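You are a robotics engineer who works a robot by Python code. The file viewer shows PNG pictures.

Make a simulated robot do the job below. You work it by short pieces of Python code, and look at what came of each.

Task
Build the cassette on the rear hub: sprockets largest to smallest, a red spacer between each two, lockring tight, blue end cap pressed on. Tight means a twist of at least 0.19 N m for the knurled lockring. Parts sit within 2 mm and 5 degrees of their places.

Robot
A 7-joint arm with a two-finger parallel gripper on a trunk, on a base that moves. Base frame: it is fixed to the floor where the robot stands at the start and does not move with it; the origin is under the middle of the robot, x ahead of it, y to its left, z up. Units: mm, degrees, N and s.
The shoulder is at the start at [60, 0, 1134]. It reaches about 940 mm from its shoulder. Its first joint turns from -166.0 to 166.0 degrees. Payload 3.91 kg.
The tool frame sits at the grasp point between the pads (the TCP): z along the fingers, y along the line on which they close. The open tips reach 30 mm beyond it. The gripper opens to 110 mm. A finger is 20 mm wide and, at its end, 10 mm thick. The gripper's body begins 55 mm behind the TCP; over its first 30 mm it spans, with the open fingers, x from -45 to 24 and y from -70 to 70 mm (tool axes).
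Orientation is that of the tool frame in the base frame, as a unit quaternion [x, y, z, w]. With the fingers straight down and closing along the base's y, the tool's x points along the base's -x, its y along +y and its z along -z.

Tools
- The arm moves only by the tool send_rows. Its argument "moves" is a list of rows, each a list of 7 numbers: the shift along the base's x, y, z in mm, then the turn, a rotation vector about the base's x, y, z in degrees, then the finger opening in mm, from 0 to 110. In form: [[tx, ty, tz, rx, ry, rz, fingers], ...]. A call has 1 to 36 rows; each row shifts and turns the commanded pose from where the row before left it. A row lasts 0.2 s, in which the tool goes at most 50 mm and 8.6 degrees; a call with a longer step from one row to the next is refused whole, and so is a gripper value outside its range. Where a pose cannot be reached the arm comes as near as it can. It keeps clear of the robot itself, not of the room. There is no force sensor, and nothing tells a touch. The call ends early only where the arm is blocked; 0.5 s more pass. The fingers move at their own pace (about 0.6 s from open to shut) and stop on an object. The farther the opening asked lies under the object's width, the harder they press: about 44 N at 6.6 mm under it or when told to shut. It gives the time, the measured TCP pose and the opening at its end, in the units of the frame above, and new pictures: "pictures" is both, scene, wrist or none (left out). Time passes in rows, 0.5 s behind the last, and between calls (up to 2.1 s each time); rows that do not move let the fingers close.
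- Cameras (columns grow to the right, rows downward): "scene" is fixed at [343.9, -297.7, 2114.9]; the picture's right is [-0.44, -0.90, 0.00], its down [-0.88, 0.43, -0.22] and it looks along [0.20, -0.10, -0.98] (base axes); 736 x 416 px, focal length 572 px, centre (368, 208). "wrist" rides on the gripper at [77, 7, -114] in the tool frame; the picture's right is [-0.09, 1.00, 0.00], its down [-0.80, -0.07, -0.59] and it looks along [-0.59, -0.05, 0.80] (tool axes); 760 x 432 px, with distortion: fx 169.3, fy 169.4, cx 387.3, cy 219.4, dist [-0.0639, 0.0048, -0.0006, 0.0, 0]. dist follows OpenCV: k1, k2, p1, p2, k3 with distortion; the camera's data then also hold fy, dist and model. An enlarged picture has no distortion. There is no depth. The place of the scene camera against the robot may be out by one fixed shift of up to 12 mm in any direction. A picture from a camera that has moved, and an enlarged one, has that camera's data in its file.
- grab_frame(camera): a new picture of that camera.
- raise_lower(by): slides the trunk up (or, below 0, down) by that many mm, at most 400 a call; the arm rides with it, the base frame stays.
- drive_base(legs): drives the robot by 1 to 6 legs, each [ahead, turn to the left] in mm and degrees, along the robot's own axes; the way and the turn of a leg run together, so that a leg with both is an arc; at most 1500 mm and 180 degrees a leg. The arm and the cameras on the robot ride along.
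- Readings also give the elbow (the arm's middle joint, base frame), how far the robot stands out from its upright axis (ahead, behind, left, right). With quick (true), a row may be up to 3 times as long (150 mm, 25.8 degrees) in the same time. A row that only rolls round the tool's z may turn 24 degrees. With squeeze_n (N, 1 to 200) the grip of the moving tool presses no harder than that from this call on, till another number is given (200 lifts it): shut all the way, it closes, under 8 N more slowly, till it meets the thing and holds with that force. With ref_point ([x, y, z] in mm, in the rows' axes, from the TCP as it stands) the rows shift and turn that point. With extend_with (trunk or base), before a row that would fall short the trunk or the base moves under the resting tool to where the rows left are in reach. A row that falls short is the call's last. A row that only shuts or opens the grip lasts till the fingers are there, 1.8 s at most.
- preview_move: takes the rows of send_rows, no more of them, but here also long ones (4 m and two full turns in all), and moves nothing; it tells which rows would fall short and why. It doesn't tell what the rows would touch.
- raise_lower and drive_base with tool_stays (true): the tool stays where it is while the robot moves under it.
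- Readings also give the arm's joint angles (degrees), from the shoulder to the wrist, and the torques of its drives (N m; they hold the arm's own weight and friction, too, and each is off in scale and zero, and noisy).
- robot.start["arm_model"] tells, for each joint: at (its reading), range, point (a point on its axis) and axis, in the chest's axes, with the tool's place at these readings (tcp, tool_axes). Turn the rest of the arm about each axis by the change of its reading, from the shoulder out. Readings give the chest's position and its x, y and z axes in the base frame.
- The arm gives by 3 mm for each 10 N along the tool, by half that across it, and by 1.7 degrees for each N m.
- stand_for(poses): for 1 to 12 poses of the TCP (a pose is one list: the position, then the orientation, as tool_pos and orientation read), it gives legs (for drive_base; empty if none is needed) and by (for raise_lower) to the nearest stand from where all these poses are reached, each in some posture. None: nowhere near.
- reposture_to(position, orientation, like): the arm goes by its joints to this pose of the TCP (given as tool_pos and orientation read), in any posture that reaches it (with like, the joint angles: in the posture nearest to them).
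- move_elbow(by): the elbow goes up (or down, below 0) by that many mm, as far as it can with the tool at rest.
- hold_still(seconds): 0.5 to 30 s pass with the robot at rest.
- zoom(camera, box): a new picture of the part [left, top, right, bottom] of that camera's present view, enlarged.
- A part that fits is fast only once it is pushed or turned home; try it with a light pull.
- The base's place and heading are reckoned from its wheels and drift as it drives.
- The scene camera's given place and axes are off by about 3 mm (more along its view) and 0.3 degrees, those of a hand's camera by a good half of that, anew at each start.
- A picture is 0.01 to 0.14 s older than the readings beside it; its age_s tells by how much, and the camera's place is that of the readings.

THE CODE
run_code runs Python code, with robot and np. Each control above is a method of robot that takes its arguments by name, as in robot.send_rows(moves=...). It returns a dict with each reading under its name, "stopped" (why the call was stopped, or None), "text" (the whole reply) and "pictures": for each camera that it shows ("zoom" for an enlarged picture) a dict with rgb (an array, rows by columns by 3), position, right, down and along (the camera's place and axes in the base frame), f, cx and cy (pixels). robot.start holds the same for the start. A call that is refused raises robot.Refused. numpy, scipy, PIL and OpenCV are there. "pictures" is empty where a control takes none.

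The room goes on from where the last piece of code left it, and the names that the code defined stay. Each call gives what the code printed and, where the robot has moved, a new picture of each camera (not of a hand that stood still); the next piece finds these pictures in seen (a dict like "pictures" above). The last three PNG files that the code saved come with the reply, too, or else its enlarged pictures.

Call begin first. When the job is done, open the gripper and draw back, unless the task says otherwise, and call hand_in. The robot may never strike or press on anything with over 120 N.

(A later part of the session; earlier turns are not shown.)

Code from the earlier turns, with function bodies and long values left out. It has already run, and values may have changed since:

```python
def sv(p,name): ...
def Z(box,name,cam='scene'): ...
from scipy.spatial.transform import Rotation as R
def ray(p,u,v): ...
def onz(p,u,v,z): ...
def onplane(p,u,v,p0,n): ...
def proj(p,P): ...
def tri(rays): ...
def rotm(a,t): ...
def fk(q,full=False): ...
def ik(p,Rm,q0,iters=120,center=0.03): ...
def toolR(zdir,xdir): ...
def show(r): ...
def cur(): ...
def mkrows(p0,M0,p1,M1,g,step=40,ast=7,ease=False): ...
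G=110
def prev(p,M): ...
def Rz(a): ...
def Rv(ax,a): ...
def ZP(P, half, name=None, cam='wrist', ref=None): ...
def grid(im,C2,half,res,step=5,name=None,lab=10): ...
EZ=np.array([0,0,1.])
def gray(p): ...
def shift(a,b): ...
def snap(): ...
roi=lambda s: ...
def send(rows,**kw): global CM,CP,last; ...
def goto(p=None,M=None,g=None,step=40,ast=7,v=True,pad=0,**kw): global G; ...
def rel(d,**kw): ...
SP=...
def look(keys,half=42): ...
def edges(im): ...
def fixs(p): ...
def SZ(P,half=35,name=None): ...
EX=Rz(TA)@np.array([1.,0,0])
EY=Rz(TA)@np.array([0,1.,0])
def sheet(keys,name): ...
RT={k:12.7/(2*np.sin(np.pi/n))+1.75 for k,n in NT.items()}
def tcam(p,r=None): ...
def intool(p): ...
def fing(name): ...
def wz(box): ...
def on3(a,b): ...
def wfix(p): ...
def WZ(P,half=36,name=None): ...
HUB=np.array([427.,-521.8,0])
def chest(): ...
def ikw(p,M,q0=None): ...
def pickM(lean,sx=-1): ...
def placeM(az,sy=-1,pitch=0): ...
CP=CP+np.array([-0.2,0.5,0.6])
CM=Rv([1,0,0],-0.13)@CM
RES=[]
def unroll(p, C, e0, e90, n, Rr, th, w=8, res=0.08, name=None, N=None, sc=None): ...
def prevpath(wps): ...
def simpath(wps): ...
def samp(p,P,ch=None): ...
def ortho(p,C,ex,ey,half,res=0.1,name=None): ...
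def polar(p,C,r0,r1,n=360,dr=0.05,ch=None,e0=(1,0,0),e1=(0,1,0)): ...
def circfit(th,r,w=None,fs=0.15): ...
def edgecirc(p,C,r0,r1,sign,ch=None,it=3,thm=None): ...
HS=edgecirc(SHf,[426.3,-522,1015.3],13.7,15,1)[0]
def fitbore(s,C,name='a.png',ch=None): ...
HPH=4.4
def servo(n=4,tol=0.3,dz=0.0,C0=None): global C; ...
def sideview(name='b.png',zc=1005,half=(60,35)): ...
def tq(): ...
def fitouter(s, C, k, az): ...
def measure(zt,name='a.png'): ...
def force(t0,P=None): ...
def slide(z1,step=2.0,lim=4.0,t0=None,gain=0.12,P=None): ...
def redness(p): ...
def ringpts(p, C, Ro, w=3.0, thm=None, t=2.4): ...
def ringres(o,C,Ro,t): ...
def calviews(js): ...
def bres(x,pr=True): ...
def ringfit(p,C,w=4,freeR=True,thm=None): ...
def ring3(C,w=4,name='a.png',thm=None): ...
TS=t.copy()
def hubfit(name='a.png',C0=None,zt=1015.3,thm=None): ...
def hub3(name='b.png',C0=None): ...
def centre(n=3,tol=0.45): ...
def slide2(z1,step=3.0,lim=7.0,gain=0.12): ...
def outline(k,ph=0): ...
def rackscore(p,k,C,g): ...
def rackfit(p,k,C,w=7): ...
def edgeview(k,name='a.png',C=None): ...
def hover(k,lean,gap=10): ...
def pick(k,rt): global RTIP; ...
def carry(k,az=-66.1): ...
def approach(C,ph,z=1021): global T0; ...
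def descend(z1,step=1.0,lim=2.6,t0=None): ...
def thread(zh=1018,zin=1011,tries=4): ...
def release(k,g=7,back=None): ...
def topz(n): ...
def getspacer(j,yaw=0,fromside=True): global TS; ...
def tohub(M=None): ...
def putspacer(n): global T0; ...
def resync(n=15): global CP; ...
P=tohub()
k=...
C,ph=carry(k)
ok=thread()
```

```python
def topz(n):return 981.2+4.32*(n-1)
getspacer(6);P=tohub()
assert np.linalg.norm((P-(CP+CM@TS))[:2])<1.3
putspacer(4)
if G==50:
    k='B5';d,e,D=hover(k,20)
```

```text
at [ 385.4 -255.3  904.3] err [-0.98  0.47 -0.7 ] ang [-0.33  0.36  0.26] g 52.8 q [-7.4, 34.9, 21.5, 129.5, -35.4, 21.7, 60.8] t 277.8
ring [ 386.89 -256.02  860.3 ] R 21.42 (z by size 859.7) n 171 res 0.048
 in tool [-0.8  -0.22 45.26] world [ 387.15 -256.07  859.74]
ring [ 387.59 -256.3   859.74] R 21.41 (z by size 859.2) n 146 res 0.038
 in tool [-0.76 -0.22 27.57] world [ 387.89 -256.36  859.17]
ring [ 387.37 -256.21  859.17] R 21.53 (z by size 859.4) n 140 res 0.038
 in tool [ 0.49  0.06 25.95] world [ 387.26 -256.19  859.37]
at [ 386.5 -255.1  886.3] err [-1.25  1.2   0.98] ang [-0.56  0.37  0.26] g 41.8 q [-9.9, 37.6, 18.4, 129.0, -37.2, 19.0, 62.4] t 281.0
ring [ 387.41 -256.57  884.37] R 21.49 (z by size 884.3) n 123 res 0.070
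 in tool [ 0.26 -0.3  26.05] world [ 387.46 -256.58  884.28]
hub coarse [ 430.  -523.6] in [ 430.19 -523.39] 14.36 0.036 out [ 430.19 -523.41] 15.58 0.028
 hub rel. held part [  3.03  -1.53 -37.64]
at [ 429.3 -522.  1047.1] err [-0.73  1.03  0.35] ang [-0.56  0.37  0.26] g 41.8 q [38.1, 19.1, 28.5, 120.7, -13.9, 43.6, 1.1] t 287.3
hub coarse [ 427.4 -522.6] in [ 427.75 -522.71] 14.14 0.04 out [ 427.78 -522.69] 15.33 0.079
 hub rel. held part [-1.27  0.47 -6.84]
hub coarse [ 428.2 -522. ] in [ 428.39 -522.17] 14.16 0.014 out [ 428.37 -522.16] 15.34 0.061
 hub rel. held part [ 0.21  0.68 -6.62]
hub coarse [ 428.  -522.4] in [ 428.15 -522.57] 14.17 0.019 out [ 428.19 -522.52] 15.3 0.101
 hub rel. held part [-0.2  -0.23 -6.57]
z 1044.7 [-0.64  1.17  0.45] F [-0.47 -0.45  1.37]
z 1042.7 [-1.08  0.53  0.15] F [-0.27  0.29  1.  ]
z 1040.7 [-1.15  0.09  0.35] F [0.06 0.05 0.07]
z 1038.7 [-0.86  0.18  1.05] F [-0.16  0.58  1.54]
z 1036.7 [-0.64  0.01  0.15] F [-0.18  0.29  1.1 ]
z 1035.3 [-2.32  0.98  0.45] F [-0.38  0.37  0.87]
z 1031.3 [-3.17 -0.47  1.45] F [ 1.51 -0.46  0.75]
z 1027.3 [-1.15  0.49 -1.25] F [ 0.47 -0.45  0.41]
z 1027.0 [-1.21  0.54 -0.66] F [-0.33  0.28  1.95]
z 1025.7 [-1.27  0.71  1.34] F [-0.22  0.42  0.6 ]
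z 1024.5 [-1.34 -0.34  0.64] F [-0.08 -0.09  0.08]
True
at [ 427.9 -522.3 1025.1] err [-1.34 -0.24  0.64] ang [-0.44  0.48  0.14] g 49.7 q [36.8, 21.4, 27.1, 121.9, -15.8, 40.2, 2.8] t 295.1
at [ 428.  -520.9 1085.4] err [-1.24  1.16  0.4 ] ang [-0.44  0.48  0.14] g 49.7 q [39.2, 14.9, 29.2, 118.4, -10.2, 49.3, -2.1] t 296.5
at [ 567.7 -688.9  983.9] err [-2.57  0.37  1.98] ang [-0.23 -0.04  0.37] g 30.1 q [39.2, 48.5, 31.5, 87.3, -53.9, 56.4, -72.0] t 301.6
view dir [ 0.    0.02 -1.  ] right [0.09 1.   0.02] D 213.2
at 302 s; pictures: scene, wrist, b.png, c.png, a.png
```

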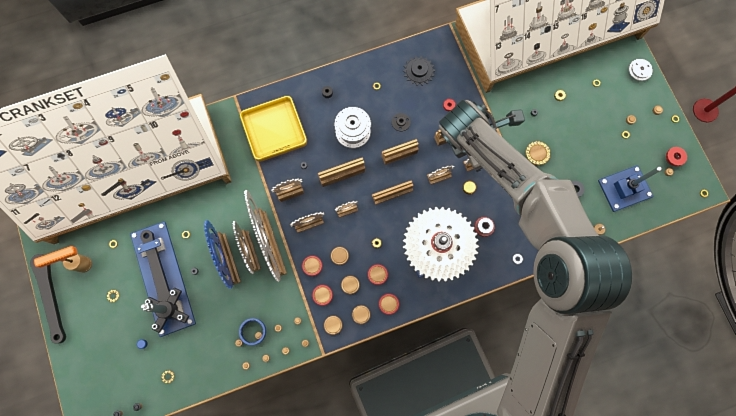

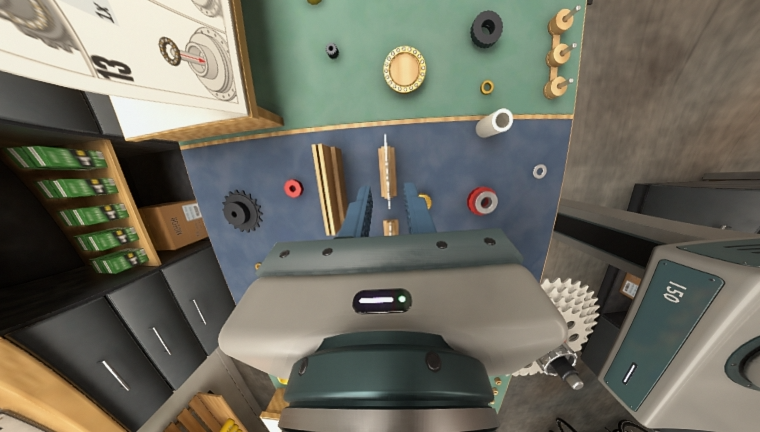

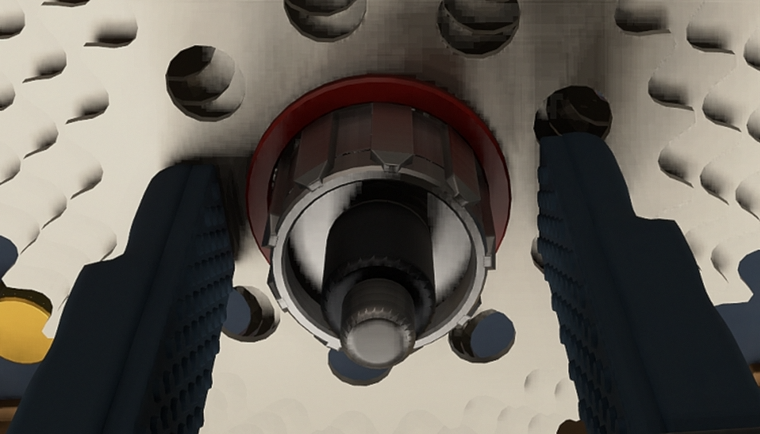

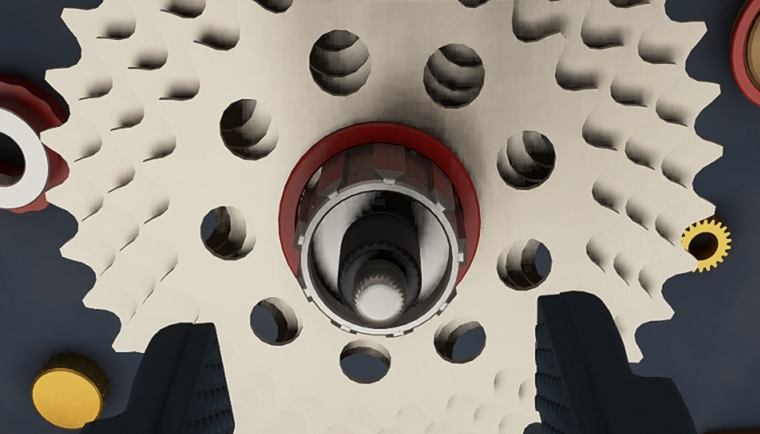

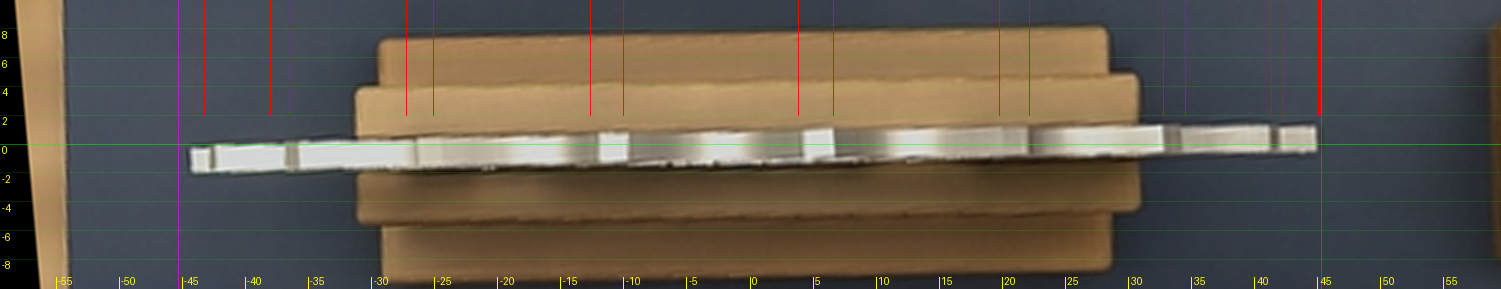

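```python
SP[k]=SP[k]+0.35*EY-1.2*EZ
goto(CP,Rz(-0.8)@CM,v=False)
pick(k,30.4);C,ph=carry(k)
assert np.linalg.norm(C[:2]-HS[:2])<5 and abs(ph-HPH)<4
approach(C,ph)
ok=thread();print(ok)
if ok:print(slide(1009,2))
sideview(zc=1005);
```

```text
at [ 570.1 -696.5  959.1] err [0.27 0.61 0.89] ang [-0.32 -0.09  0.36] g 30.1 q [38.6, 51.2, 29.9, 86.1, -54.9, 54.8, -70.8] t 303.2
at [ 569.6 -696.4  959.3] err [-0.23  0.71  1.09] ang [-0.23  0.12  0.15] g 1.2 q [38.5, 51.2, 29.9, 86.1, -54.8, 55.0, -70.9] t 304.9
at [ 568.9 -695.8 1105.9] err [-0.93  1.31  1.14] ang [-0.14 -0.09  0.44] g 1.2 q [41.7, 40.5, 36.0, 80.5, -46.2, 68.3, -81.7] t 307.8
at [ 402.3 -462.6 1048.8] err [-0.23  3.98 -1.2 ] ang [-0.56  0.3  -0.31] g 1.2 q [-12.3, 41.8, 15.6, 140.2, -92.6, 100.8, 90.1] t 315.2
bore [ 425.89 -521.69 1050.5 ] d [-0.23  0.32] groove phase 4.40 r 16.03 17.43 duty 0.17 res 0.048 n 345
at [ 401.2 -464.  1019.2] err [-1.56  2.9  -1.8 ] ang [-0.56  0.3  -0.15] g 1.2 q [-16.0, 46.7, 11.3, 138.7, -92.3, 98.8, 94.0] t 316.2
bore [ 426.07 -521.59 1021.5 ] d [-0.06  0.42] groove phase 4.54 r 16.03 17.43 duty 0.19 res 0.029 n 313
bore [ 426.06 -521.73 1018.3 ] d [-0.07  0.28] groove phase 4.46 r 16.07 17.45 duty 0.15 res 0.036 n 358
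z 1016.5 [-1.16  3.1  -1.2 ] F [ 0.16 -1.03 -0.16]
z 1015.0 [-0.56  3.1  -0.9 ] F [-0.69  0.    0.15]
z 1013.5 [-0.16  0.6  -0.9 ] F [ 0.02  0.38 -0.23]
z 1012.0 [-0.96  3.2  -1.6 ] F [ 0.04 -0.21 -0.71]
z 1011.0 [-0.86  3.3  -0.6 ] F [ 0.34 -0.79 -0.36]
True
z 1009.0 [-1.31  2.19 -0.6 ] F [ 0.78  0.19 -0.47]
True
at 320 s; pictures: scene, wrist, c.png, a.png, b.png
```

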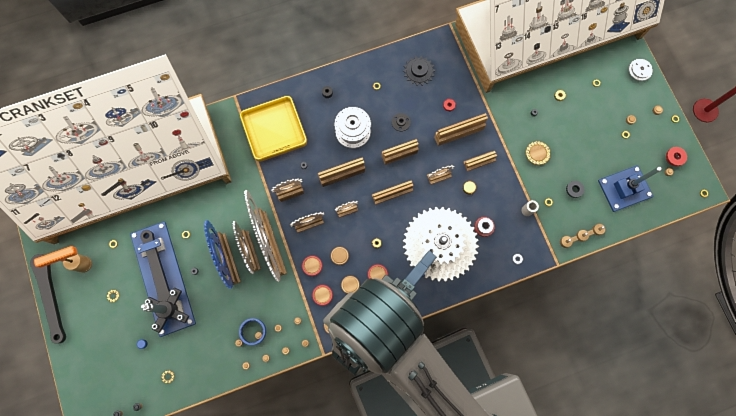

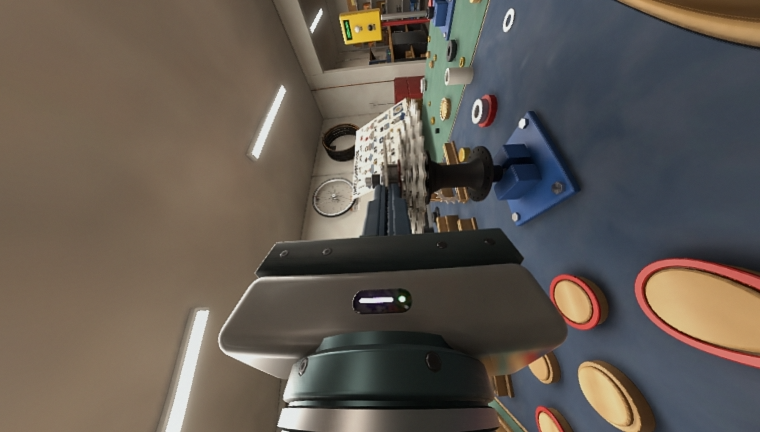

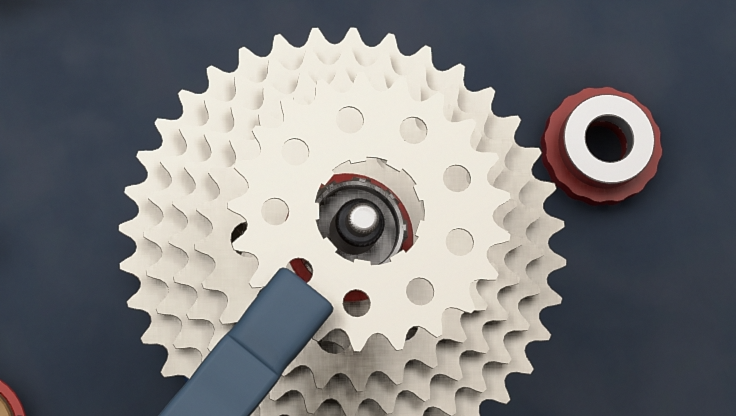

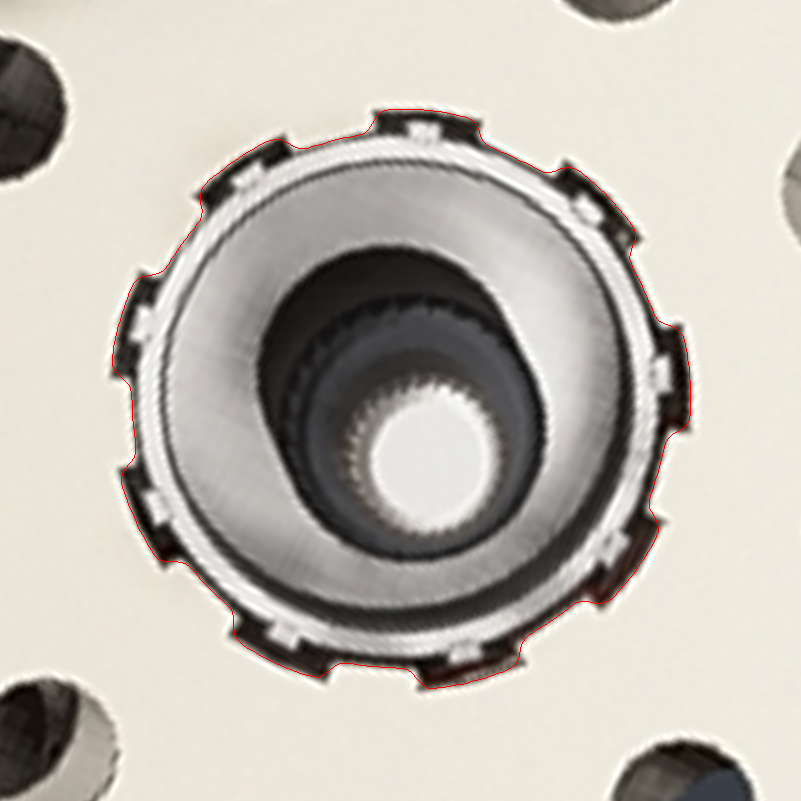

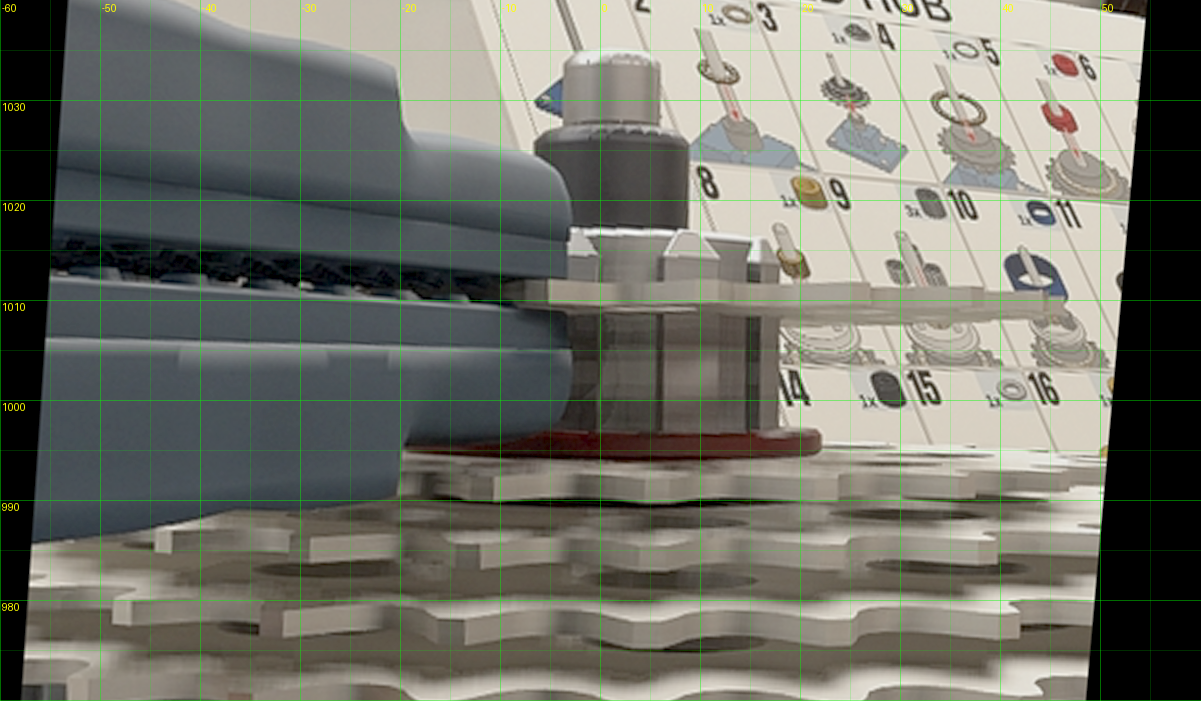

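```python
def resync(n=10):
    global CP,CM
    b=np.median(np.array(RES[-n:]),0);CP=CP+b[:3];CM=R.from_rotvec(b[3:],degrees=True).as_matrix()@CM;RES.clear();print('resync',b)
release(k);resync()
```

```text
at [ 401.3 -464.7 1008.7] err [-1.51  2.29 -0.3 ] ang [-0.43  0.07 -0.06] g 8.2 q [-16.2, 48.6, 11.0, 138.2, -92.5, 98.8, 95.5] t 320.8
at [ 394.6 -446.9 1008.2] err [-0.12  1.85 -0.8 ] ang [-0.33  0.01 -0.15] g 7.8 q [-18.2, 48.9, 12.6, 138.0, -89.3, 99.7, 96.0] t 322.3
[ 0.44 -0.99  0.12]
resync [-0.91  2.75 -0.85 -0.58  0.38 -0.23]
at 322 s; pictures: scene, wrist, a.png, b.png
```

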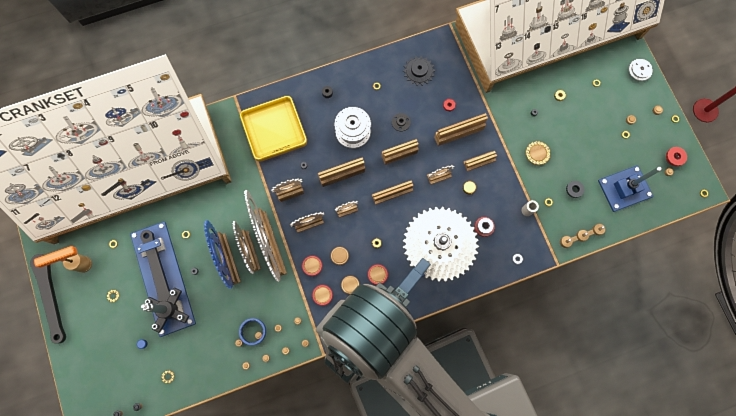

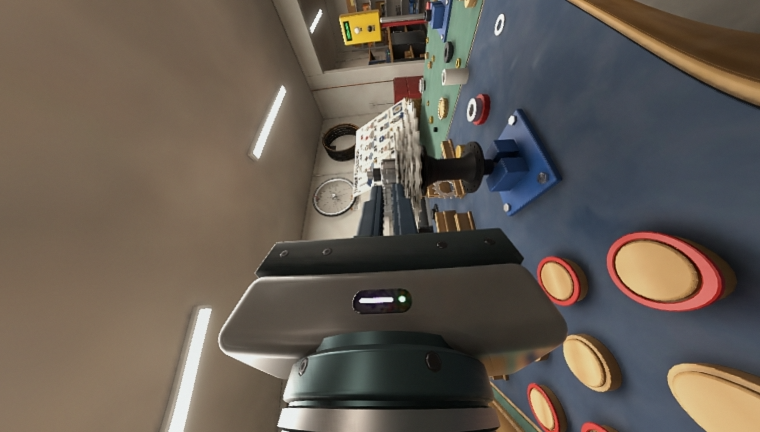

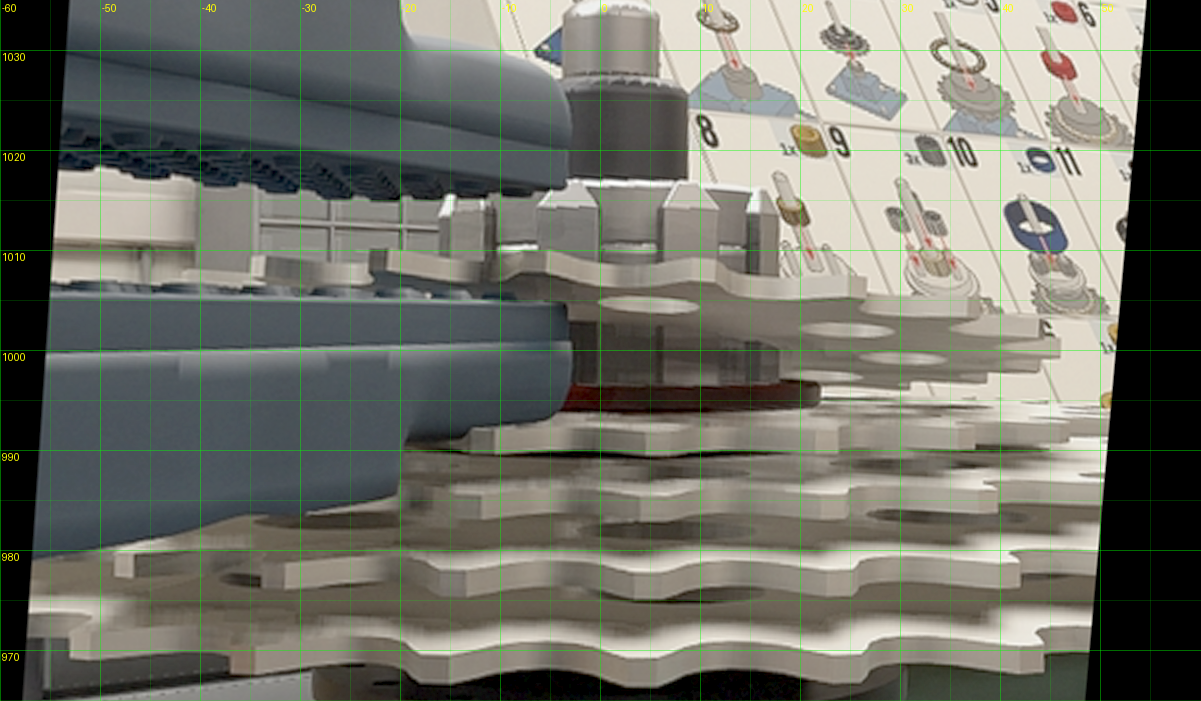

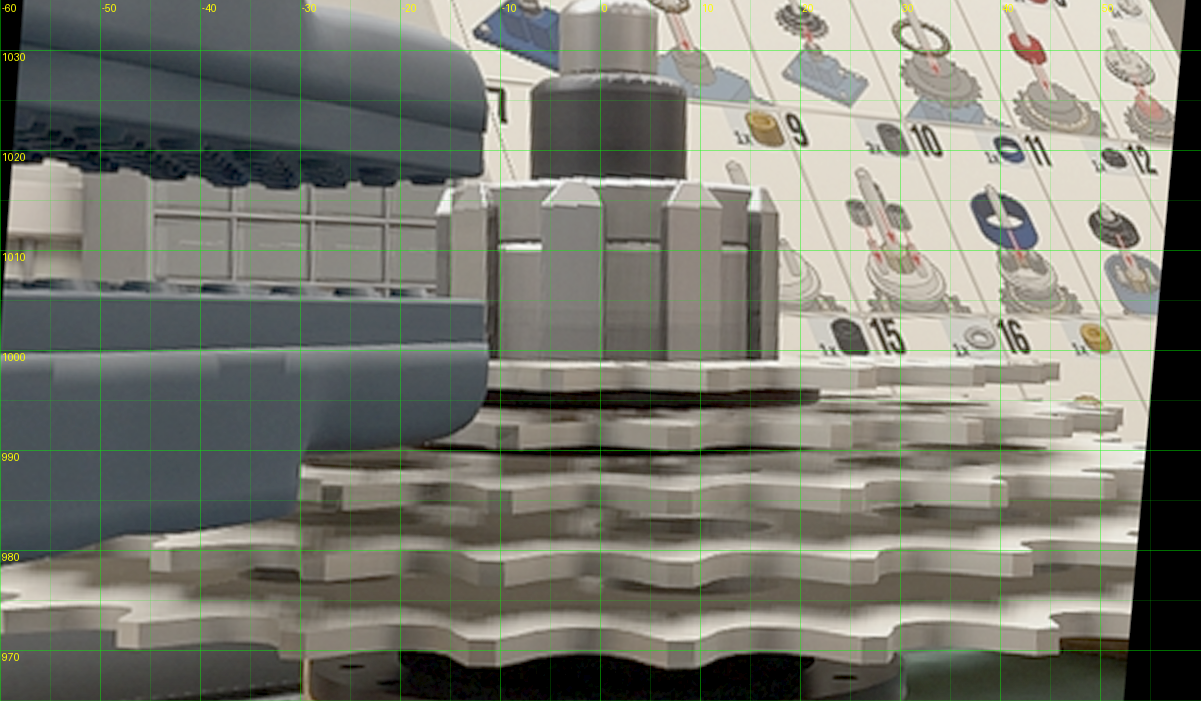

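```python
getspacer(8,yaw=-64);P=tohub()
assert np.linalg.norm((P-(CP+CM@TS))[:2])<1.3
putspacer(5);resync()
```

```text
at [ 373.  -382.9  905.7] err [ 0.07 -0.29  0.7 ] ang [-0.04 -0.25 -0.34] g 52.5 q [3.8, 30.5, 11.2, 137.6, -25.8, 13.5, 97.5] t 329.6
ring [ 371.98 -381.26  860.3 ] R 21.31 (z by size 858.9) n 179 res 0.034
 in tool [ 0.92 -0.47 46.13] world [ 372.17 -381.92  858.87]
ring [ 372.24 -382.02  858.87] R 21.35 (z by size 857.9) n 159 res 0.031
 in tool [-0.65 -0.01 27.97] world [ 372.39 -382.53  857.91]
ring [ 372.12 -382.51  857.91] R 21.56 (z by size 858.3) n 154 res 0.026
 in tool [ 0.21 -0.23 25.82] world [ 372.05 -382.29  858.32]
at [ 372.8 -382.2  885.7] err [0.46 0.21 1.56] ang [-0.2  -0.28 -0.34] g 41.9 q [0.5, 33.8, 7.7, 137.3, -26.8, 9.9, 98.8] t 333.0
ring [ 372.27 -382.4   883.32] R 21.47 (z by size 883.1) n 143 res 0.026
 in tool [-0.08 -0.07 26.02] world [ 372.3  -382.5   883.12]
hub coarse [ 425.2 -520.2] in [ 425.48 -520.21] 14.08 0.023 out [ 425.45 -520.22] 15.31 0.056
 hub rel. held part [ -0.53   1.2  -41.23]
at [ 427.2 -520.1 1047.7] err [0.73 0.2  0.98] ang [-0.24 -0.22 -0.32] g 41.9 q [39.3, 18.7, 29.5, 121.5, -13.7, 42.8, 1.6] t 340.1
hub coarse [ 426.4 -521. ] in [ 426.52 -521.29] 14.16 0.035 out [ 426.49 -521.23] 15.33 0.112
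 hub rel. held part [ 0.63 -1.03 -6.65]
hub coarse [ 426.2 -520.6] in [ 426.4  -520.59] 14.14 0.011 out [ 426.38 -520.58] 15.33 0.08
 hub rel. held part [ 0.13  0.43 -6.84]
z 1044.7 [ 0.76 -0.03  2.08] F [-0.25  0.25  0.58]
z 1042.7 [ 0.59 -0.36  1.68] F [-0.12 -0.11 -0.11]
z 1040.7 [-1.1   0.26  1.58] F [-0.23  0.21  0.37]
z 1038.7 [1.13 1.03 0.68] F [0.95 1.46 0.81]
z 1036.7 [-0.29 -1.14  0.98] F [0.27 0.63 0.65]
z 1035.3 [ 0.98 -1.82  1.08] F [-0.11  0.28  1.24]
z 1031.3 [ 0.3  -1.35  1.18] F [0.09 0.04 0.28]
z 1031.3 [ 0.28 -1.36  1.32] F [ 0.13 -0.03 -0.4 ]
z 1030.0 [ 1.17 -0.85  0.72] F [0.45 2.03 2.6 ]
z 1028.8 [ 1.11 -1.9   1.42] F [-0.06  0.98  2.07]
True
at [ 428.1 -522.8 1029.8] err [ 1.01 -2.3   1.02] ang [-0.01 -0.11 -0.32] g 49.9 q [38.6, 20.7, 28.5, 122.2, -15.1, 40.2, 2.5] t 346.9
at [ 426.9 -523.7 1085.8] err [-0.19 -3.2   0.8 ] ang [-0.01 -0.23 -0.32] g 49.9 q [41.0, 14.6, 30.4, 118.9, -9.7, 48.5, -2.4] t 348.2
resync [ 0.64 -1.36  1.05 -0.23 -0.22 -0.32]
at 348 s; pictures: scene, wrist, a.png, b.png, c.png
```

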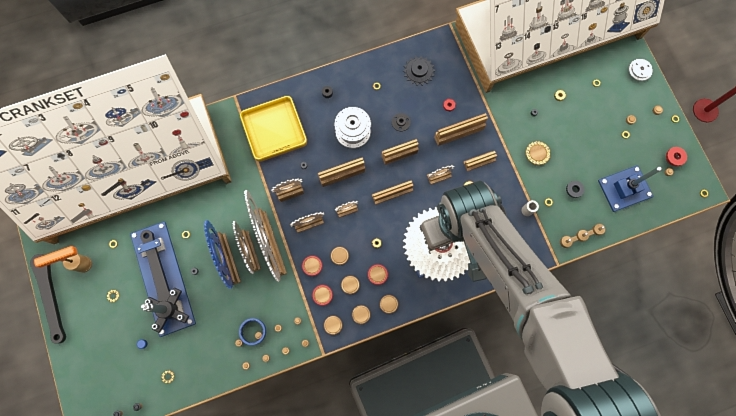

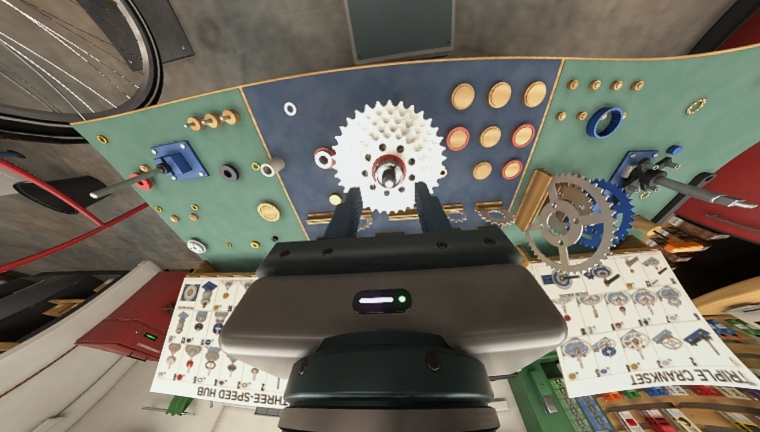

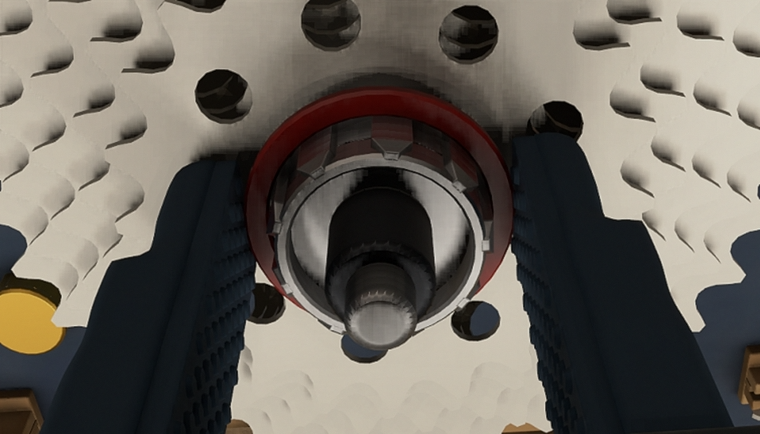

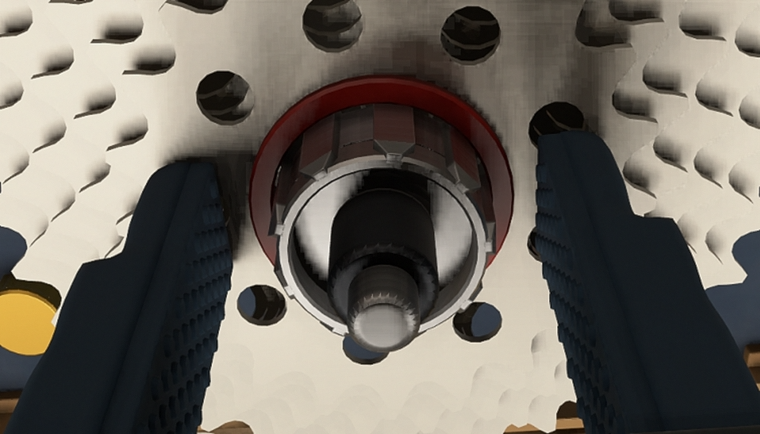

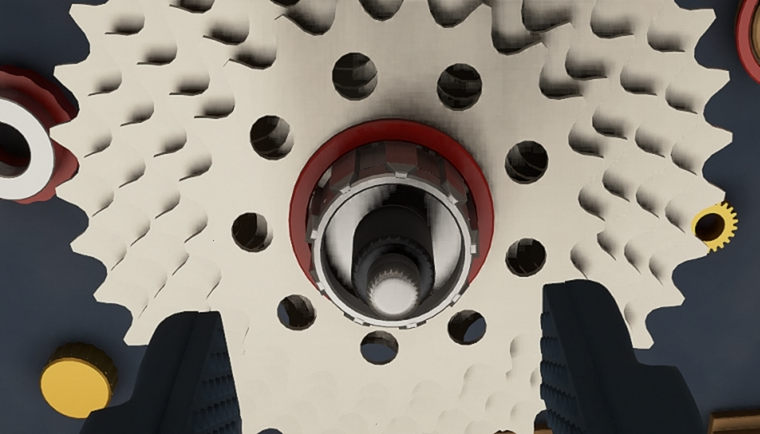

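```python
_pickM=pickM
def pickM(lean,sx=-1):return Rz(-0.6)@_pickM(lean,sx)
k='B1';M=pickM(-20);p=SP[k]-M[:,2]*(RT[k]+40)
simpath([([p[0],p[1],1085],M),(p,M)])
d,e,D=hover(k,-20)
```

```text
[ 40.  17.  35. 116.  -9.  47. -13.] 0.0 0.0
[ 39.  21.  39. 113.  -9.  47. -24.] 0.0 0.0
[ 39.  26.  43. 109. -11.  47. -34.] 0.0 0.0
[ 37.  31.  47. 103. -13.  49. -45.] 0.0 0.0
[ 34.  38.  51.  96. -15.  52. -55.] 0.0 0.0
[ 31.  45.  54.  88. -18.  57. -66.] 0.0 0.0
[ 30.  46.  53.  89. -19.  55. -66.] 0.0 0.0
[ 30.  47.  52.  90. -20.  53. -66.] 0.0 0.0
[ 29.  49.  51.  91. -21.  51. -66.] 0.0 0.0
[ 29.  50.  50.  92. -22.  49. -66.] 0.0 0.0
[ 28.  52.  49.  92. -23.  47. -66.] 0.0 0.0
[ 28.  53.  47.  93. -24.  45. -66.] 0.0 0.0
at [ 603.2 -333.5  968.8] err [ 0.11 -1.09 -1.41] ang [-0.19  0.15  0.  ] g 29.8 q [28.1, 53.6, 47.9, 92.6, -24.1, 44.9, -65.7] t 353.3
view dir [ 0.06  0.66 -0.75] right [0.07 0.74 0.66] D 207.6
at 353 s; pictures: scene, wrist, a.png
```

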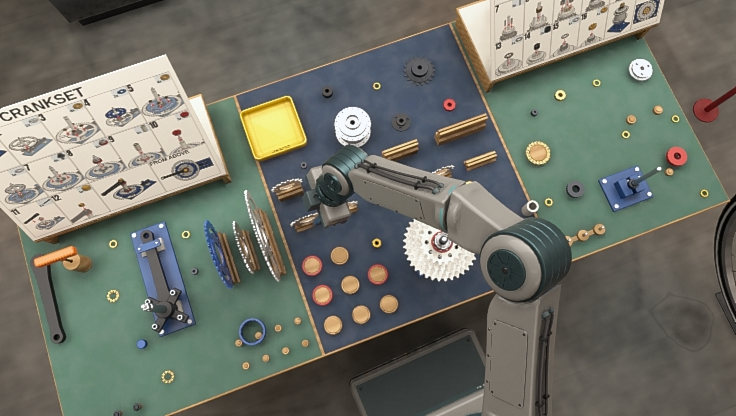

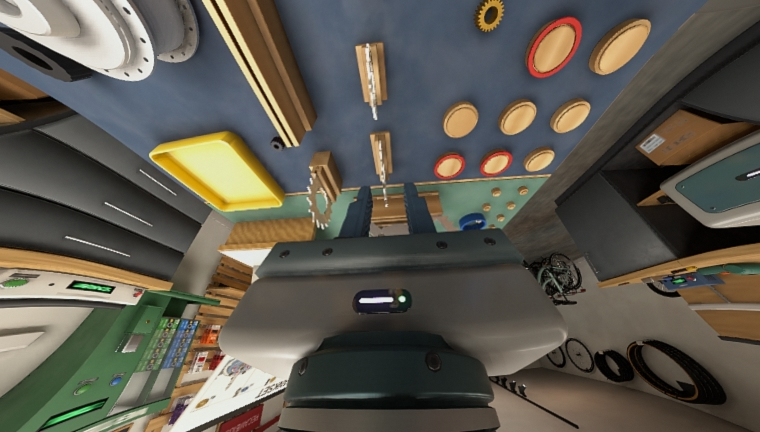

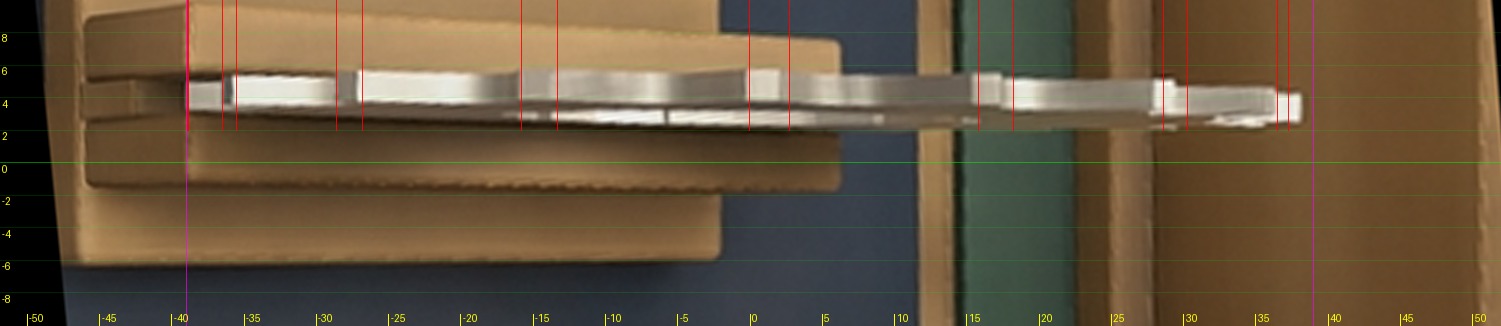

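```python
SP[k]=SP[k]+4.1*EX-0.45*e+1.0*d
rel(4.1*EX,v=False)
pick(k,25.3)
goto([570,-420,1140],v=False)
last=robot.move_elbow(by=60);print(last['elbow'],last['joint angles'],cur()[0]-CP)
MP=placeM(-66.1,-1)
prevpath([([560,-420,1160],CM),(HUB+[0,0,1130]-MP[:,2]*(RTIP+30),MP),(HUB+[0,0,1010]-MP[:,2]*(RTIP+30),MP)])
simpath([([560,-420,1160],CM),(HUB+[0,0,1130]-MP[:,2]*(RTIP+30),MP)])
```

```text
at [ 607.6 -326.8  946.4] err [-0.41 -2.17 -1.14] ang [-0.1   0.07 -0.1 ] g 29.8 q [26.2, 56.0, 46.2, 91.7, -25.2, 43.0, -65.2] t 354.8
at [ 608.6 -325.6  947.3] err [ 0.59 -0.97 -0.24] ang [-0.04 -0.3  -0.33] g 1.1 q [26.2, 55.8, 46.2, 91.9, -25.2, 42.6, -65.0] t 356.4
at [ 606.6 -325.6 1093.1] err [-1.41 -0.97 -0.52] ang [-0.02 -0.01 -0.11] g 1.1 q [30.2, 44.9, 54.5, 86.8, -18.7, 58.5, -65.1] t 359.5
[231.8, -490.5, 1447.4] [25.6, 29.0, 26.6, 89.8, 7.9, 64.0, -92.5] [ 0.4 -2.4 -0.3]
every row is in reach
[ 26.  28.  27.  91.   8.  64. -93.] 0.0 0.0
[ 27.  28.  28.  91.   8.  64. -92.] 0.0 0.0
[ 27.  27.  29.  91.   8.  64. -92.] 0.0 0.0
[ 28.  27.  29.  91.   8.  65. -92.] 0.0 0.0
[ 28.  27.  30.  91.   8.  65. -92.] 0.0 0.0
[ 29.  26.  30.  91.   8.  65. -92.] 0.0 0.0
[ 27.  14.  27. 107.   2.  45. -82.] 0.0 0.0
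[ 18.   6.  21. 121. -20.  28. -53.] 0.0 0.0
[  7.   2.  16. 132. -69.  29.   5.] 0.0 0.0
[  1.   5.  19. 139. -93.  50.  41.] 0.0 0.0
[ -5.  14.  20. 143. -97.  75.  61.] 0.0 0.0
[-13.  25.  14. 143. -93.  96.  77.] 0.0 0.0
at 362 s; pictures: scene, wrist
```

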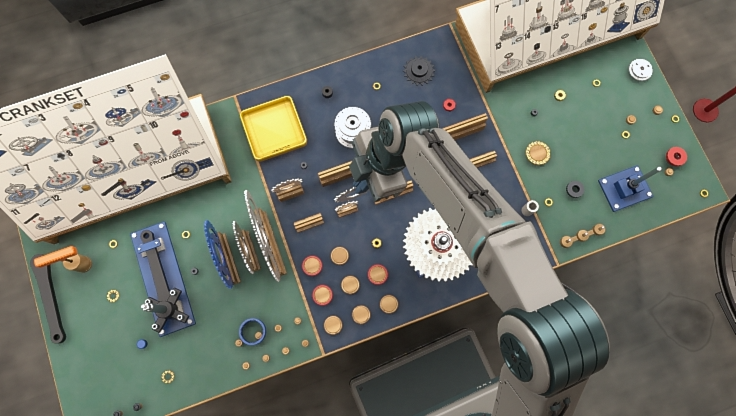

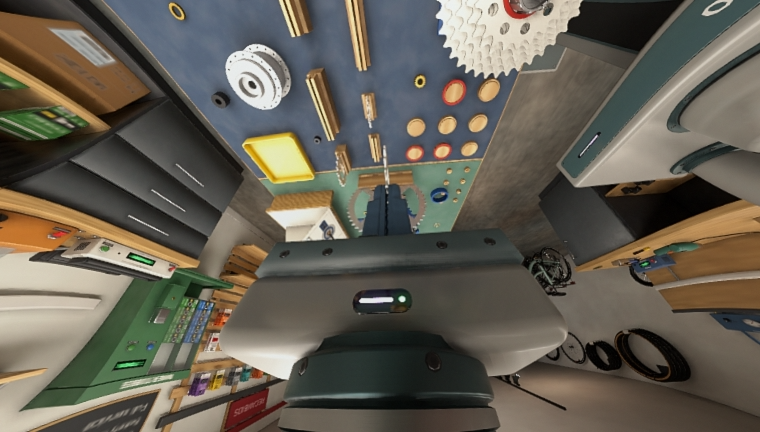

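```python
C,ph=carry(k)
assert np.linalg.norm(C[:2]-HS[:2])<5 and abs(ph-HPH)<4
approach(C,ph,1023)
print(np.median(np.array(RES[-4:]),0))
sideview(zc=1010);
```

```text
at [ 403.  -471.9 1047.9] err [-1.6  -0.66 -2.1 ] ang [ 0.22  0.13 -0.33] g 1.1 q [-14.4, 40.9, 11.9, 140.6, -93.2, 97.6, 90.5] t 369.1
bore [ 425.58 -524.24 1050.5 ] d [-0.55 -2.23] groove phase 4.47 r 15.99 17.37 duty 0.18 res 0.043 n 336
at [ 403.  -469.4 1021.5] err [-2.14 -0.39 -1.5 ] ang [ 0.3   0.15 -0.31] g 1.1 q [-15.2, 45.9, 11.3, 138.9, -93.1, 98.1, 93.8] t 370.1
bore [ 426.35 -521.25 1023.5 ] d [0.22 0.76] groove phase 4.46 r 15.98 17.39 duty 0.23 res 0.044 n 328
[-1.35 -0.52 -1.8   0.26  0.15 -0.31]
at 370 s; pictures: scene, wrist, c.png, a.png, b.png
```

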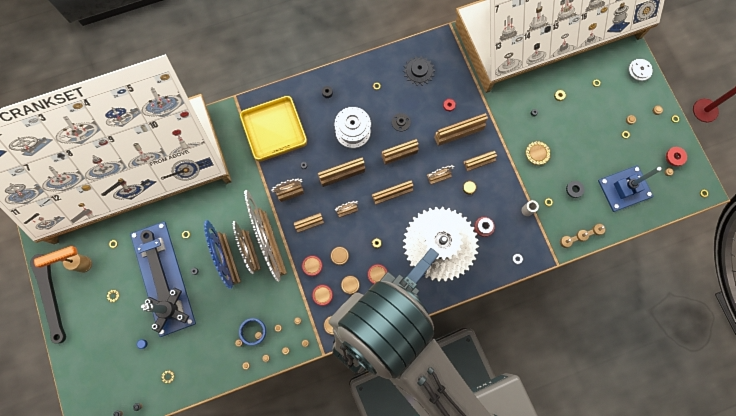

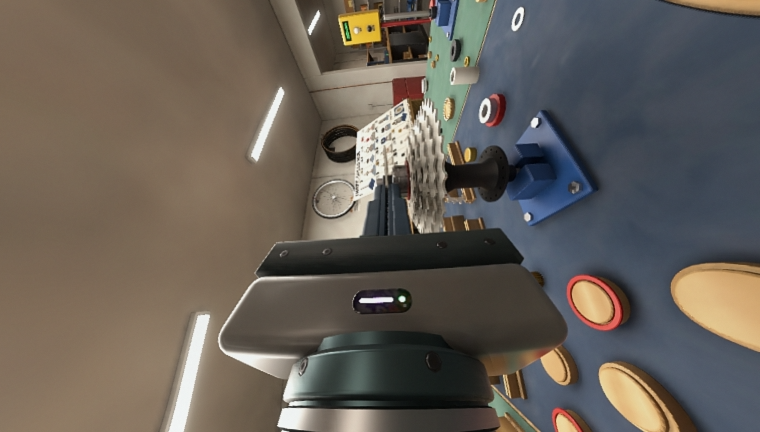

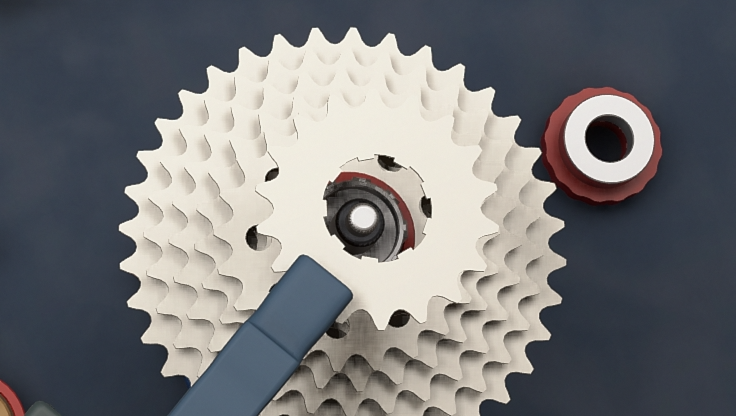

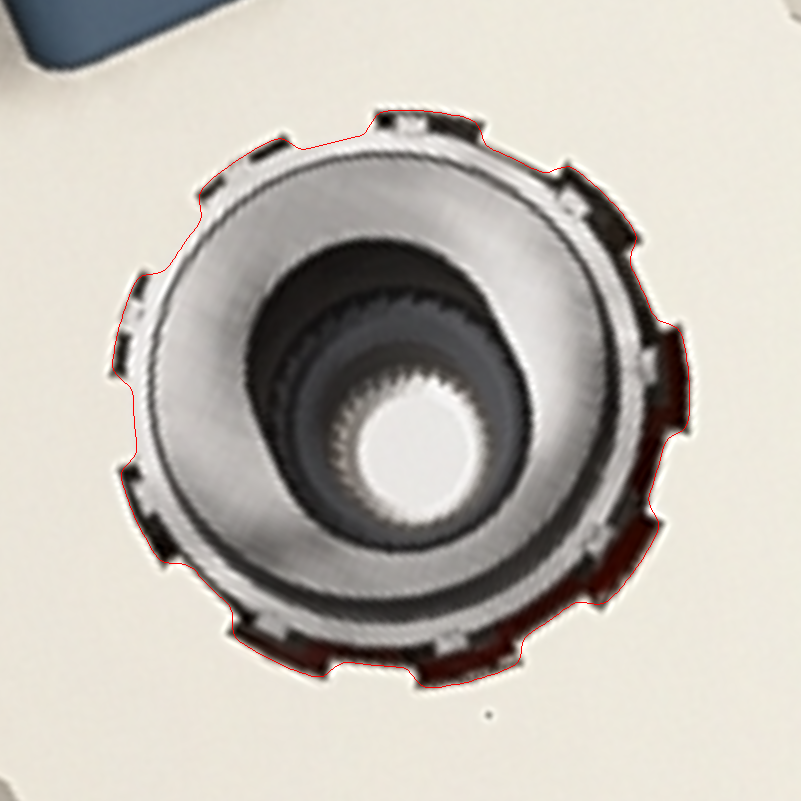

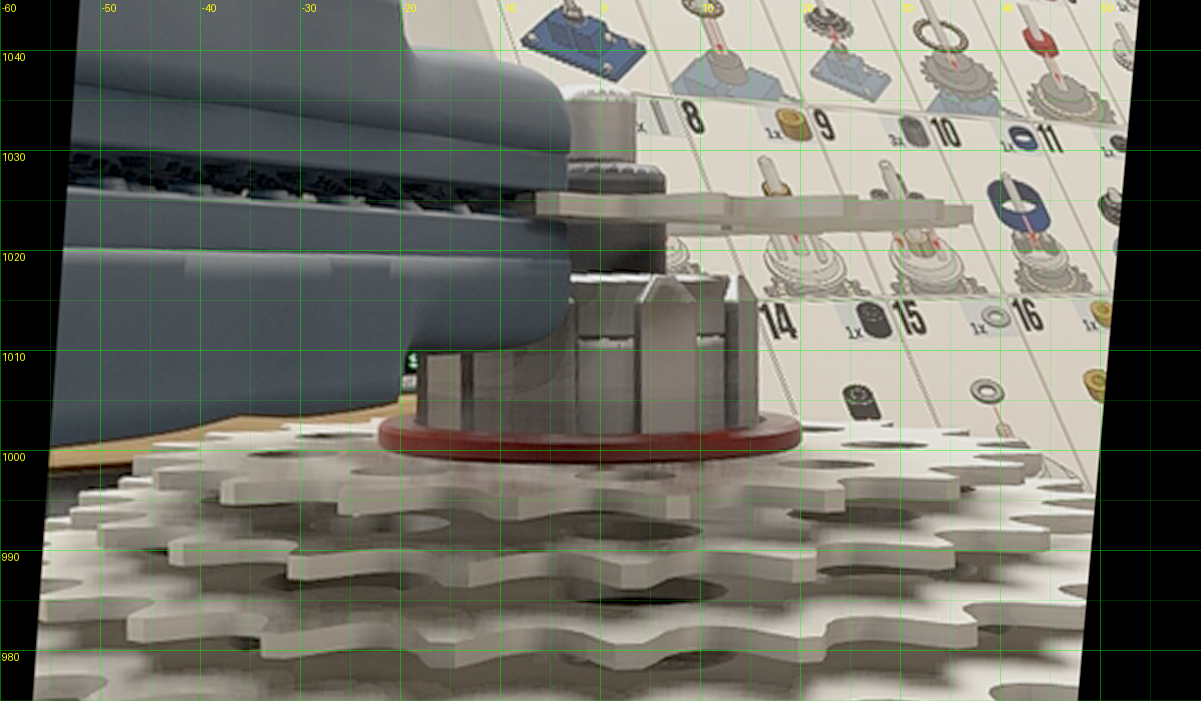

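```python
CP=CP+np.array([-1.5,-0.5,-2.2]);RES.clear()
ok=thread(zin=1012);print(ok)
sideview(zc=1010);
```

```text
bore [ 426.54 -521.55 1018.3 ] d [0.41 0.46] groove phase 4.45 r 16.04 17.43 duty 0.19 res 0.039 n 322
bore [ 426.44 -521.56 1018.3 ] d [0.31 0.45] groove phase 4.55 r 16.04 17.43 duty 0.17 res 0.034 n 330
bore [ 426.13 -522.27 1018.3 ] d [ 0.   -0.26] groove phase 4.46 r 16.04 17.43 duty 0.22 res 0.041 n 310
z 1016.5 [0.59 0.06 0.4 ] F [ 1.08 -1.65 -0.63]
z 1015.0 [0.09 0.66 2.5 ] F [ 1.22 -0.99 -0.29]
z 1013.5 [0.09 0.66 3.6 ] F [ 1.91 -1.95  5.13]
bore [ 425.89 -522.86 1017.2 ] d [-0.24 -0.84] groove phase 4.49 r 15.99 17.43 duty 0.21 res 0.055 n 329
bore [ 426.14 -522.81 1018.3 ] d [ 0.02 -0.8 ] groove phase 4.49 r 15.99 17.44 duty 0.21 res 0.061 n 350
bore [ 425.88 -522.92 1018.3 ] d [-0.25 -0.9 ] groove phase 4.33 r 15.95 17.43 duty 0.23 res 0.071 n 337
bore [ 425.47 -521.44 1018.3 ] d [-0.66  0.57] groove phase 4.51 r 16.05 17.42 duty 0.16 res 0.038 n 360
bore [ 425.77 -521.37 1018.3 ] d [-0.36  0.64] groove phase 4.58 r 16.05 17.43 duty 0.17 res 0.028 n 360
bore [ 425.99 -521.39 1018.3 ] d [-0.14  0.62] groove phase 4.48 r 16.06 17.43 duty 0.17 res 0.030 n 360
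z 1016.5 [-0.14  0.54  0.9 ] F [ 1.28 -1.77 -0.39]
z 1015.0 [-1.34  0.64  1.4 ] F [ 0.59 -1.44 -0.2 ]
z 1013.5 [-0.54  0.04  1.  ] F [-2.21  0.78  0.55]
z 1012.0 [-0.44  1.74  1.7 ] F [-1.2  -0.85  2.53]
True
at 378 s; pictures: scene, wrist, a.png, b.png
```

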